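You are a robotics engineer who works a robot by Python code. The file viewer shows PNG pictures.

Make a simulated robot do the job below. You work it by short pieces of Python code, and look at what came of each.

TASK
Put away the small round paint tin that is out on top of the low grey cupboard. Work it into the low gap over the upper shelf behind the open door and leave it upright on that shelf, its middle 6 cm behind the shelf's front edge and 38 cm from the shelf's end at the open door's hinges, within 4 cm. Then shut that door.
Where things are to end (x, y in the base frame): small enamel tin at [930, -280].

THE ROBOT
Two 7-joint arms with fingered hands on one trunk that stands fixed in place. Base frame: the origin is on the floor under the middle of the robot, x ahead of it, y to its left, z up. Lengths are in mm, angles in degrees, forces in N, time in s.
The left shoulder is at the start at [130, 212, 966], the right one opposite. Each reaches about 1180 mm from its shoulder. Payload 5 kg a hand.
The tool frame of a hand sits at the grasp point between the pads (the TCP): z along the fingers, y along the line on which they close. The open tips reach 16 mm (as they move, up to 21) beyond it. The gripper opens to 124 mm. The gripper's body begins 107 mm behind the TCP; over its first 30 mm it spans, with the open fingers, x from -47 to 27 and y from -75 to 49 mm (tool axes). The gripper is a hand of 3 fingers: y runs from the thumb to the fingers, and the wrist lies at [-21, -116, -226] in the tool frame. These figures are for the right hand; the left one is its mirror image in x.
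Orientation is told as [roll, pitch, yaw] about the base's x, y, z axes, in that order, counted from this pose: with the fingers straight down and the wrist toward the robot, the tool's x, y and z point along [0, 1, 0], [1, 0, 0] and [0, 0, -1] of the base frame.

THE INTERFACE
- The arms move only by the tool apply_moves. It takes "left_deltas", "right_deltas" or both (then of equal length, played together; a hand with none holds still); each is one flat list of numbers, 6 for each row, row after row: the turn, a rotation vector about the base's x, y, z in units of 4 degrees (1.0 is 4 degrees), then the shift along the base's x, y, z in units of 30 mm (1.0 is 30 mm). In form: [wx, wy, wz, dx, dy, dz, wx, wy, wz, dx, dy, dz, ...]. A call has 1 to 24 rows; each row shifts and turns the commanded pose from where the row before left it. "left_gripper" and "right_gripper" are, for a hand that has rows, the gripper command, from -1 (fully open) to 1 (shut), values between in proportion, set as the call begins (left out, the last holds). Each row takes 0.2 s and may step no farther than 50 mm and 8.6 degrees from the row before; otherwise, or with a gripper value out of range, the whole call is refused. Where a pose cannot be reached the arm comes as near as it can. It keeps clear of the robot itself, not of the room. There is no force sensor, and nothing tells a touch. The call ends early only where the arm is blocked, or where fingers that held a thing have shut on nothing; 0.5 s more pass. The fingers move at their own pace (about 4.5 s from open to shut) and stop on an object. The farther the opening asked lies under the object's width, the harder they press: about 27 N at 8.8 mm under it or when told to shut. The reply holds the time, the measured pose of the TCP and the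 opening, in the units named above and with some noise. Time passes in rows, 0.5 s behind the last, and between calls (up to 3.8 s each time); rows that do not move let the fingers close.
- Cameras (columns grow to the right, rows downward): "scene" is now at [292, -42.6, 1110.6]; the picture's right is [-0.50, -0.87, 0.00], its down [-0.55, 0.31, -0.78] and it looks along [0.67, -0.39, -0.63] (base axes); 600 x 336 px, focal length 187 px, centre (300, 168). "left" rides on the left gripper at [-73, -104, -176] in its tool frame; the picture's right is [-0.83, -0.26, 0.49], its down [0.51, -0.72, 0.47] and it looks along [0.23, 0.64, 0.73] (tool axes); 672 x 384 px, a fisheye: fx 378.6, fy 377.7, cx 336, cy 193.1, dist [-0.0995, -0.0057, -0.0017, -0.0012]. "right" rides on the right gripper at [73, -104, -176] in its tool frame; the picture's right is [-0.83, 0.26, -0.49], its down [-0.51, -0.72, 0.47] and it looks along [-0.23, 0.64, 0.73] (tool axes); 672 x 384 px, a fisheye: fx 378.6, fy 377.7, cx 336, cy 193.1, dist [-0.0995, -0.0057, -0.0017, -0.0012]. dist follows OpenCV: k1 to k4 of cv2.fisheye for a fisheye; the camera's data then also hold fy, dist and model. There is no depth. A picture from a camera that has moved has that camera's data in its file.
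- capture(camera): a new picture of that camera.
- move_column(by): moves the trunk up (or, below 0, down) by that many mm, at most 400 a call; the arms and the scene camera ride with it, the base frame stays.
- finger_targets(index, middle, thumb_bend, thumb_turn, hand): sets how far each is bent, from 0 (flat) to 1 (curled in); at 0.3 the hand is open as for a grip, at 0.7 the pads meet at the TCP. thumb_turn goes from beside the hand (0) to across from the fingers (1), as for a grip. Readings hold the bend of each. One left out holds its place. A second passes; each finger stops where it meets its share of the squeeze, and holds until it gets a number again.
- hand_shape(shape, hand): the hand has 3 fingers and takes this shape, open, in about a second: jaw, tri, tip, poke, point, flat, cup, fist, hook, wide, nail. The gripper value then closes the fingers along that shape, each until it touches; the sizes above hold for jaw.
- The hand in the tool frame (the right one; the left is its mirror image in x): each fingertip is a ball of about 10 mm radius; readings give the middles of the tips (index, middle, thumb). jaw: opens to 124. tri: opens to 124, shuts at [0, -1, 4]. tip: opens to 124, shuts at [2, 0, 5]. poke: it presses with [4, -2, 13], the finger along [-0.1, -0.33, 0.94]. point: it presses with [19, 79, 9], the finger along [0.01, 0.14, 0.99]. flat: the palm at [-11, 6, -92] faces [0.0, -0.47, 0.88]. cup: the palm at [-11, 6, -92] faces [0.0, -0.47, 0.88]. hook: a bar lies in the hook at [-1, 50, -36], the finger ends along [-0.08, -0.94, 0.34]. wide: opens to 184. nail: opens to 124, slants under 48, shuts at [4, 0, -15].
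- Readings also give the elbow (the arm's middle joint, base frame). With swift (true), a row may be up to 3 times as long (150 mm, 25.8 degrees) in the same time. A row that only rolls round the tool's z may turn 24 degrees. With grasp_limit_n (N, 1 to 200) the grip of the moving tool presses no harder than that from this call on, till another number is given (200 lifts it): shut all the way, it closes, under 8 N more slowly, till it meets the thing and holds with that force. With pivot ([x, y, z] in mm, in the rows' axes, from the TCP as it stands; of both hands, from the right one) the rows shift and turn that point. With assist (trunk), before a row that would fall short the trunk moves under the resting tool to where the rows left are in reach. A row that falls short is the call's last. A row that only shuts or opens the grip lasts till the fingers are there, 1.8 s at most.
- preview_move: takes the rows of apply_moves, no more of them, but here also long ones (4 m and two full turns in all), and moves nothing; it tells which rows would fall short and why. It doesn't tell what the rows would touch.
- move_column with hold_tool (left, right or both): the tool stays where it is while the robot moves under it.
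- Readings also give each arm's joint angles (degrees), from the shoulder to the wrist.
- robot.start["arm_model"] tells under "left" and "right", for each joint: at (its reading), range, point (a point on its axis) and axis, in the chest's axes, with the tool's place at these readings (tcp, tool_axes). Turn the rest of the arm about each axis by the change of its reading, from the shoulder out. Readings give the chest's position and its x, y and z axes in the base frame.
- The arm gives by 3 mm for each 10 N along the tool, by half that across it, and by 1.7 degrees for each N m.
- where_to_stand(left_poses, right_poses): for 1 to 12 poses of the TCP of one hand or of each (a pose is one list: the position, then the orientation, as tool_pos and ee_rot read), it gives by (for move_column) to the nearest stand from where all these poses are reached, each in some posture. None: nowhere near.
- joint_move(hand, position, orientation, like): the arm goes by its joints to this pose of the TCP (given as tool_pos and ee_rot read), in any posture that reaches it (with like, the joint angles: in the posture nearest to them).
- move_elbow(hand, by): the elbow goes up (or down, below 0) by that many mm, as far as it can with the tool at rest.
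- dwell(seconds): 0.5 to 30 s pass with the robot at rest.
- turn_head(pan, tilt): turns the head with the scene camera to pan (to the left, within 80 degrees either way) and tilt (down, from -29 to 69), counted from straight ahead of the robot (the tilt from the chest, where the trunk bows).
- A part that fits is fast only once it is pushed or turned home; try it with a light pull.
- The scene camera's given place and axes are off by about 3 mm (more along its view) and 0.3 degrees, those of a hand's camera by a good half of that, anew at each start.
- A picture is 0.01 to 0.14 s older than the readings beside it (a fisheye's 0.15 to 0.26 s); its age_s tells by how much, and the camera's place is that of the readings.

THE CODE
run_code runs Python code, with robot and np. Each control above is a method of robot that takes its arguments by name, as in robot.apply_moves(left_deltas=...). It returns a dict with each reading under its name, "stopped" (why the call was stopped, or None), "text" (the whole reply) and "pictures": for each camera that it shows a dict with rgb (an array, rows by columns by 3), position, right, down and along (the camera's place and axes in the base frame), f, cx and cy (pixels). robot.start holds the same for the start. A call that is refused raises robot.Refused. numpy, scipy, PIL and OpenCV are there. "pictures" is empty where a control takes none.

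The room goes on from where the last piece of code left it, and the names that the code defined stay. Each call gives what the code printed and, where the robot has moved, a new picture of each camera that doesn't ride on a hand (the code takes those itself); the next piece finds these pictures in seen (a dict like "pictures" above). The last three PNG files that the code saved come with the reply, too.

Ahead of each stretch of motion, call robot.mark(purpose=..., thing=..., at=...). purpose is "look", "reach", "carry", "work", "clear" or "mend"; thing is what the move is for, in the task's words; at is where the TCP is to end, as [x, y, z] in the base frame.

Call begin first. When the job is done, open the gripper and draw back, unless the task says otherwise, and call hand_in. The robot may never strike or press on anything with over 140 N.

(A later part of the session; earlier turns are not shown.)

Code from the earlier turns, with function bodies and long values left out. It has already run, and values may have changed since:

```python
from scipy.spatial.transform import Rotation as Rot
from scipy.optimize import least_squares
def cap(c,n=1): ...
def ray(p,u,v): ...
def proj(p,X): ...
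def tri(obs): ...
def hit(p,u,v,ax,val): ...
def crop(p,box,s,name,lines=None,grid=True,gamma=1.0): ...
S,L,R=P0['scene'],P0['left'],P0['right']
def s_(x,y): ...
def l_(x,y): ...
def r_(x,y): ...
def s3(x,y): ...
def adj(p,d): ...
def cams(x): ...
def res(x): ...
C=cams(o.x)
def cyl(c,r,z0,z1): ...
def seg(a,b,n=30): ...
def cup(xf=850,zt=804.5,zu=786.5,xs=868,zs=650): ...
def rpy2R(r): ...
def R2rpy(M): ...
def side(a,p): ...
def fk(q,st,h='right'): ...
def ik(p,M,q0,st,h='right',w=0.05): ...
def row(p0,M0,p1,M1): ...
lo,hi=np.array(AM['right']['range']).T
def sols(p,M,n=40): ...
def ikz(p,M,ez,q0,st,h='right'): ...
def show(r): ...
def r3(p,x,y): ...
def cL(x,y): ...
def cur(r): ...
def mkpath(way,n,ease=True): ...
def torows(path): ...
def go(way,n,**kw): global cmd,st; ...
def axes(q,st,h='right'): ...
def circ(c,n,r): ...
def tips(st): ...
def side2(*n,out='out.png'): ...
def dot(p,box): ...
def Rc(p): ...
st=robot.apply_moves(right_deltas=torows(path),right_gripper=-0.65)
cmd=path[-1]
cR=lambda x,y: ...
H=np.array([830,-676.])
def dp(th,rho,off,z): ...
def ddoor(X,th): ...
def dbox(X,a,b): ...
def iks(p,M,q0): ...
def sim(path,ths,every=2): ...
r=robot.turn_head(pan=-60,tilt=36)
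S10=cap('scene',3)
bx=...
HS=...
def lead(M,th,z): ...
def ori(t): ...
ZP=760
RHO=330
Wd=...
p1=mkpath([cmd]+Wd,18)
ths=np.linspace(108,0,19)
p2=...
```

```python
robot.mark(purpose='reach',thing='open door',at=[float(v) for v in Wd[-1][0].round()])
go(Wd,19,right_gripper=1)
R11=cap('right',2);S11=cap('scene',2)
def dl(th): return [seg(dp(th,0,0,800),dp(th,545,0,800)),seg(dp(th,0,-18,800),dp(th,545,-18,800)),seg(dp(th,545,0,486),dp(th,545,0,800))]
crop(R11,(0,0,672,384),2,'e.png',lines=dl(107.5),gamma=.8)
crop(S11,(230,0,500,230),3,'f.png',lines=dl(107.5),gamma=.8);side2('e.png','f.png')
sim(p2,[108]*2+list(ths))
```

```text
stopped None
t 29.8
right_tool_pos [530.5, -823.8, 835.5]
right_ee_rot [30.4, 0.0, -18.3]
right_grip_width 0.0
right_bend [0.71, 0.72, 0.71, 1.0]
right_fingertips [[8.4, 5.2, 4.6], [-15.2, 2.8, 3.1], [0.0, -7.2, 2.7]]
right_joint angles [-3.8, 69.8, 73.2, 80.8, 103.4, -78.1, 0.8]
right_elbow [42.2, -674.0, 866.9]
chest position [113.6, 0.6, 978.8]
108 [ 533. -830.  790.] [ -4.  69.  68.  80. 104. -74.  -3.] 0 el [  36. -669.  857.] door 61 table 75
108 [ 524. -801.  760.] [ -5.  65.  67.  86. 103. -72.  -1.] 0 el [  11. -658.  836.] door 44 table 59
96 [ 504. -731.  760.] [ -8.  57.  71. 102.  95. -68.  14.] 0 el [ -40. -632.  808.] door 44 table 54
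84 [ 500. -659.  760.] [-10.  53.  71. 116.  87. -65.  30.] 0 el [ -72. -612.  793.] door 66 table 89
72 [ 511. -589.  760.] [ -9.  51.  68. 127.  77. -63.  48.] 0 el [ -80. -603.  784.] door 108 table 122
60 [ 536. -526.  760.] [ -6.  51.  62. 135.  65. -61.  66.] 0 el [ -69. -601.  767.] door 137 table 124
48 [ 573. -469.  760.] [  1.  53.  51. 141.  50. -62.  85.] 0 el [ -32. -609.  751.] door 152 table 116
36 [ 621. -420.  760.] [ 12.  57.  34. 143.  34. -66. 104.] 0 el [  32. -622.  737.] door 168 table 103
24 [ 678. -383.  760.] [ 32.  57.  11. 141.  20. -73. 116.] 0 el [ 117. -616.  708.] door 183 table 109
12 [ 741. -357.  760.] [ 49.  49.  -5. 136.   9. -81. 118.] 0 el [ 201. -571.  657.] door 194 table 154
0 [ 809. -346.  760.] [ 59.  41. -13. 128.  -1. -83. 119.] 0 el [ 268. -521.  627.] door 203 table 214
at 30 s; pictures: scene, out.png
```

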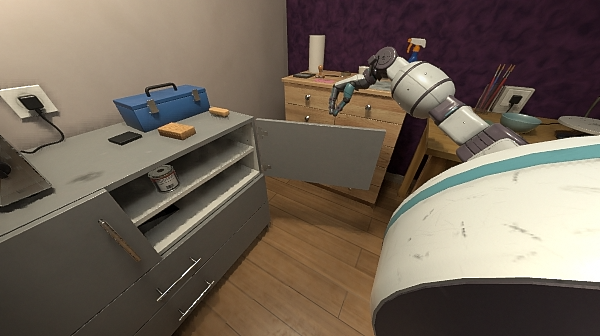

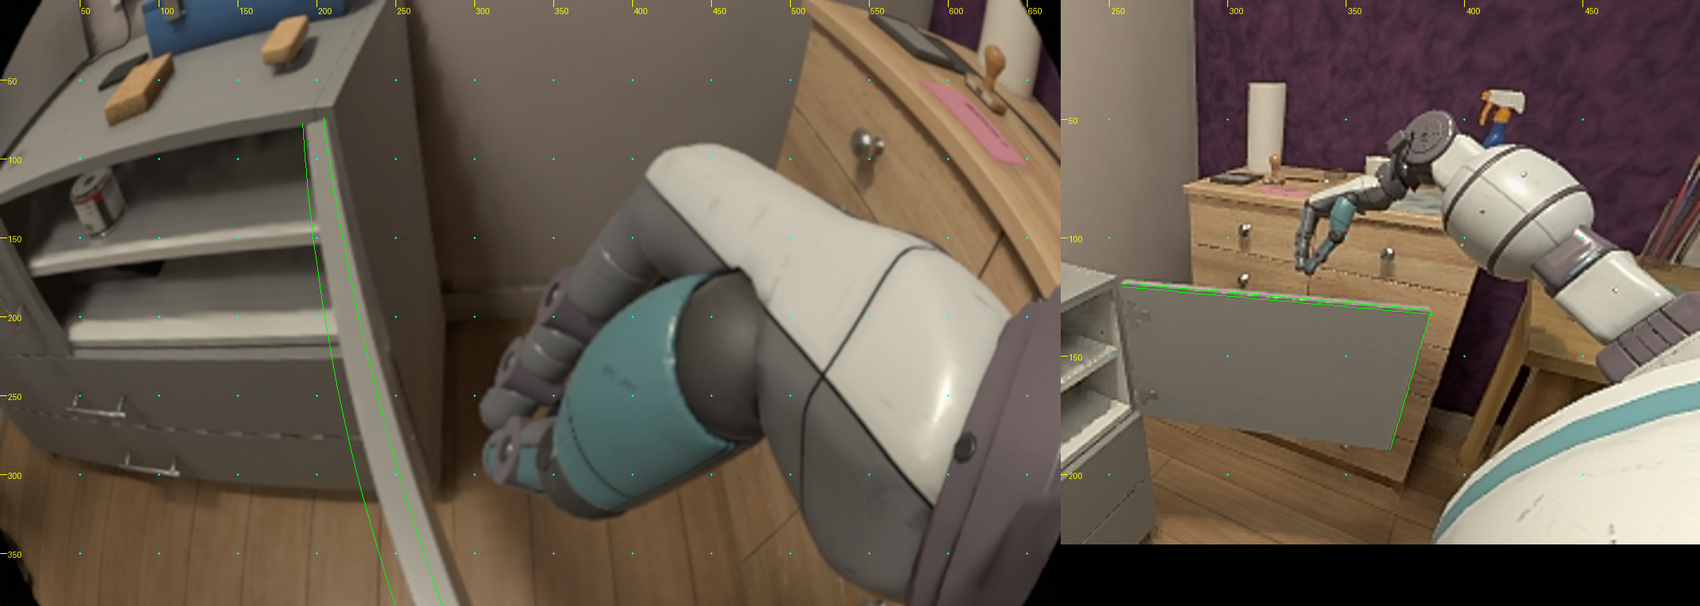

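```python
ZP=763
def arc(t,extra=0): return (dp(t,RHO,lead(ori(t),t,ZP)[0]+extra,ZP),ori(t))
T=[110,108,105,101,96,90.5,85,79,73,67,61,55,49,43,37.5,32.5,28,24,21,19]
path=[cmd,(dp(108,RHO,53,822),ori(108)),(dp(108,RHO,54,799),ori(108)),(dp(108,RHO,52,778),ori(108)),(dp(108,RHO,46,766),ori(108))]+[arc(t) for t in T]
rows=np.array(torows(path)).reshape(-1,6);print((np.linalg.norm(rows[:,:3],axis=1)*4).max(),(np.linalg.norm(rows[:,3:],axis=1)*30).max())
robot.mark(purpose='work',thing='open door',at=[float(v) for v in path[-1][0].round()])
st=robot.apply_moves(right_deltas=torows(path));cmd=path[-1];show(st);print(cmd[0])
R12=cap('right',2);S12=cap('scene',2);L12=cap('left',2)
crop(R12,(0,0,672,384),2,'e.png',lines=dl(19),gamma=.8)
crop(L12,(420,60,672,384),3,'f.png',lines=dl(19),gamma=.8);side2('e.png','f.png')
```

```text
4.013662461142576 36.248382753260984
stopped None
t 35.1
right_tool_pos [702.9, -371.3, 763.4]
right_ee_rot [55.1, 0.0, -63.0]
right_grip_width 0.0
right_bend [0.71, 0.71, 0.69, 1.0]
right_fingertips [[10.2, 4.3, 5.9], [-15.6, 4.3, 3.6], [-1.5, -5.7, 1.1]]
right_joint angles [40.4, 69.4, -3.8, 139.9, 15.8, -73.3, 133.8]
right_elbow [159.0, -657.0, 793.8]
chest position [113.8, 0.7, 978.6]
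[ 703.6 -370.5  763. ]
at 35 s; pictures: scene, out.png
```

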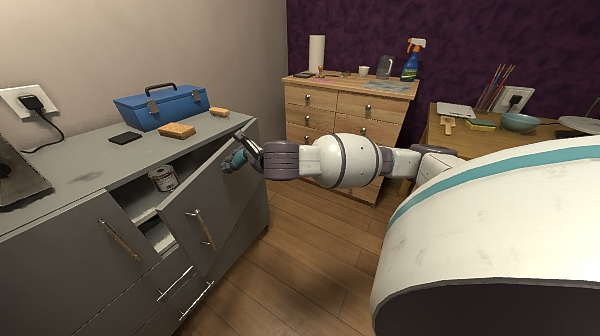

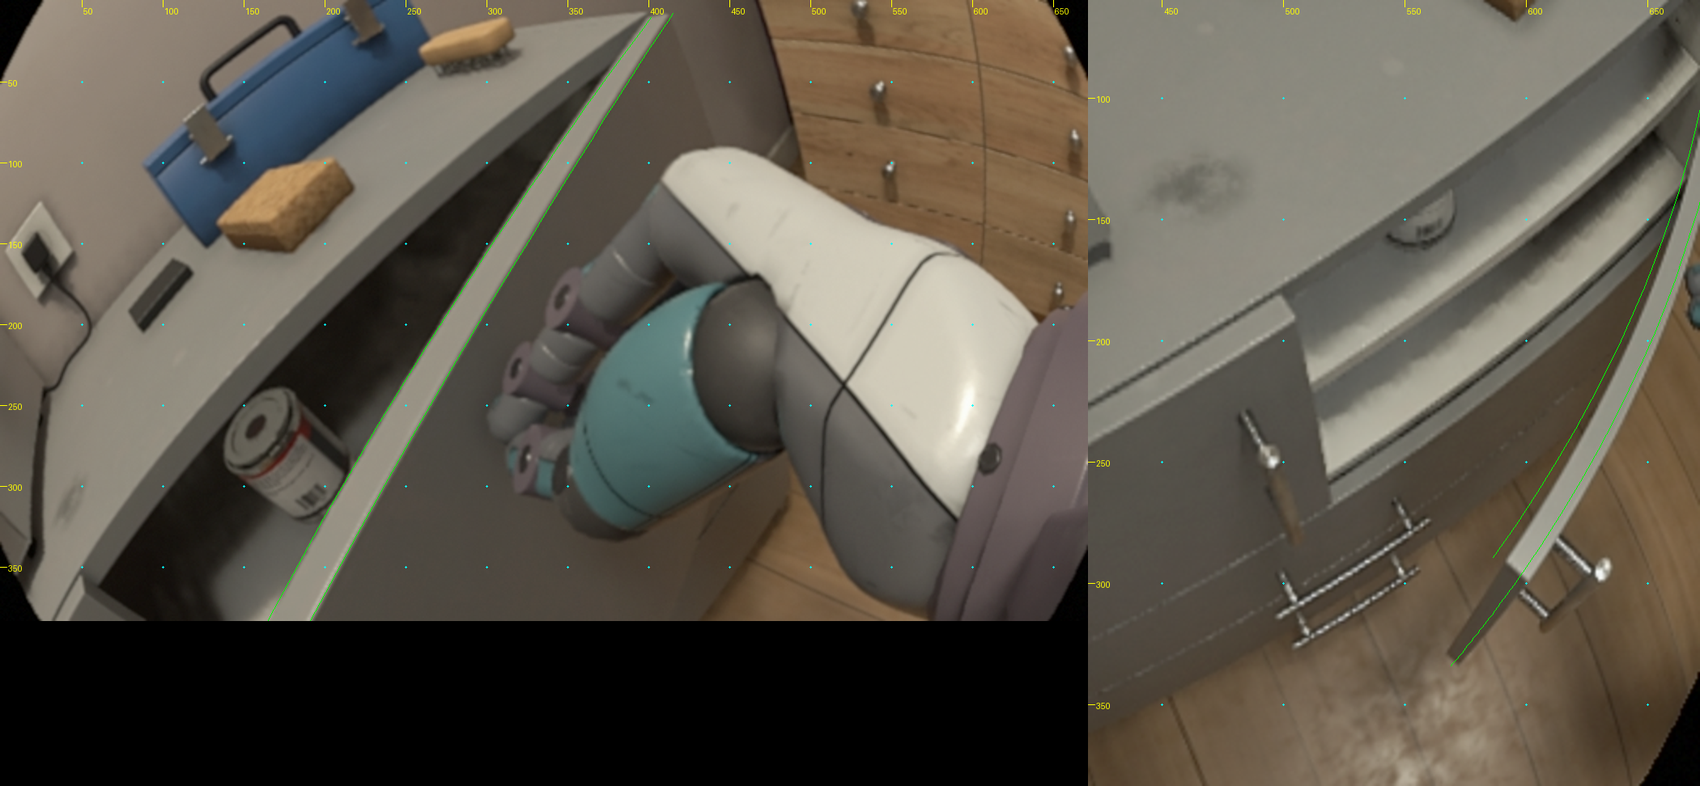

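```python
path=[cmd]+[arc(t) for t in [17.5,15,12,9,6.3,4,2.2,1,0.1]]+[arc(0,-2.5)]
robot.mark(purpose='work',thing='open door',at=[float(v) for v in path[-1][0].round()])
st=robot.apply_moves(right_deltas=torows(path));cmd=path[-1];show(st);print(cmd[0],tips(st))
R13=cap('right',2);L13=cap('left',3)
crop(R13,(0,0,672,384),2,'e.png',gamma=.8)
crop(L13,(450,130,600,290),6,'f.png',gamma=.8);side2('e.png','f.png')
```

```text
stopped None
t 37.6
right_tool_pos [809.9, -346.6, 762.8]
right_ee_rot [59.9, 0.0, -72.0]
right_grip_width 0.0
right_bend [0.71, 0.71, 0.71, 1.0]
right_fingertips [[8.3, 5.6, 4.7], [-14.4, 4.8, 4.5], [-0.8, -8.5, 1.7]]
right_joint angles [63.7, 50.7, -21.4, 127.9, 2.7, -83.1, 129.6]
right_elbow [275.3, -573.5, 686.1]
chest position [115.2, 0.2, 977.6]
[ 811.5 -346.   763. ] [[ 819.5 -349.4  767.6]
 [ 808.2 -352.2  748.1]
 [ 808.3 -338.2  761.3]]
at 38 s; pictures: scene, out.png
```

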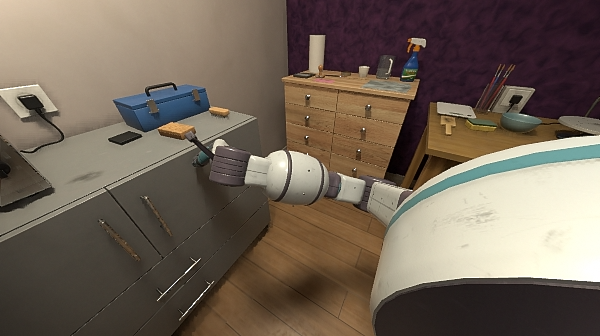

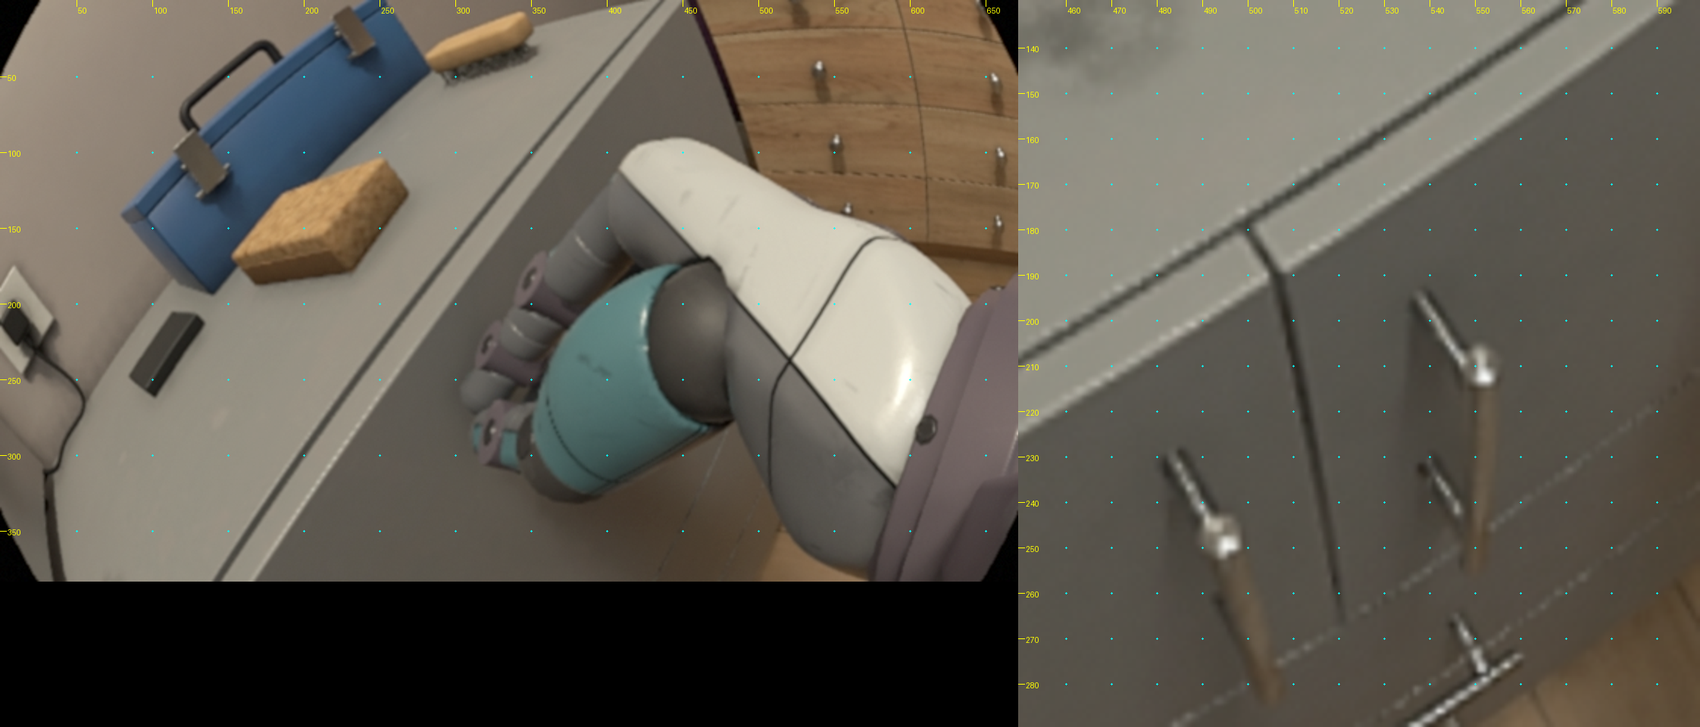

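```python
robot.mark(purpose='clear',thing='shut door',at=[710,-405,790])
go([([710,-405,790],side(26,30))],10,right_gripper=-1)
L14=cap('left',3)
crop(L14,(340,0,672,300),4,'e.png',grid=False);crop(L,(340,0,672,300),4,'f.png',grid=False);side2('e.png','f.png')
```

```text
stopped None
t 40.0
right_tool_pos [709.7, -404.3, 791.7]
right_ee_rot [60.3, -0.1, -64.5]
right_grip_width 117.4
right_bend [0.3, 0.3, 0.34, 0.97]
right_fingertips [[8.6, 70.6, 4.4], [-15.1, 71.8, 5.7], [-0.3, -73.6, 1.5]]
right_joint angles [31.1, 70.4, 7.3, 138.5, 15.2, -67.5, 136.6]
right_elbow [134.1, -667.7, 807.3]
chest position [114.8, -1.1, 979.5]
at 42 s; pictures: scene, out.png
```

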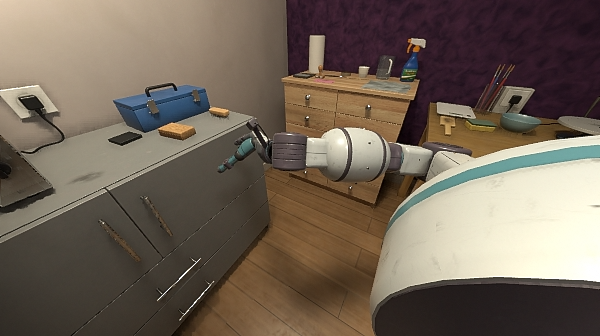

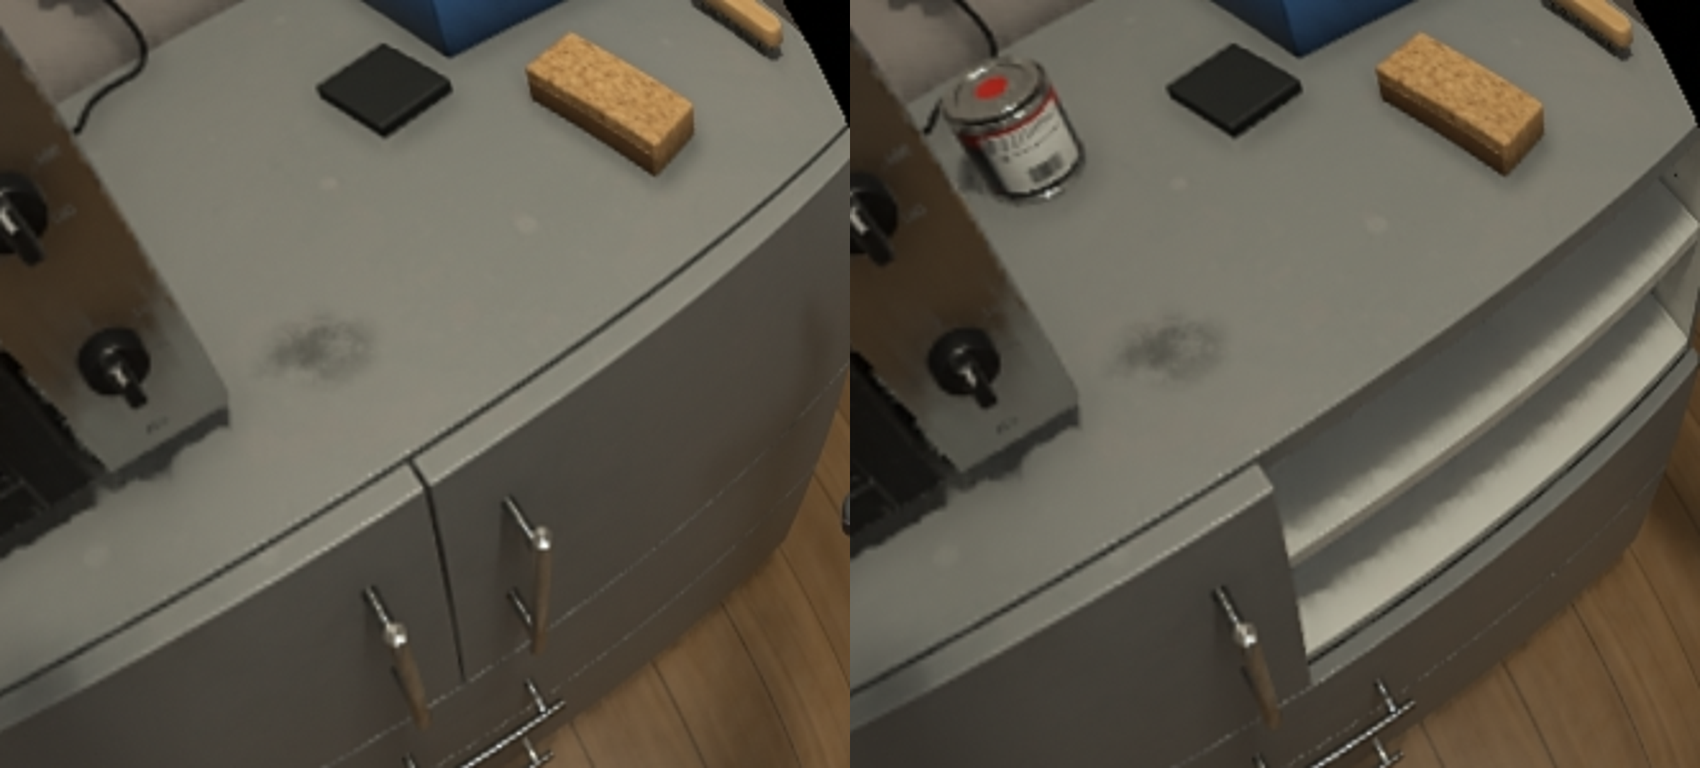

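Request:
hand_in()

```text
Handed in.
```

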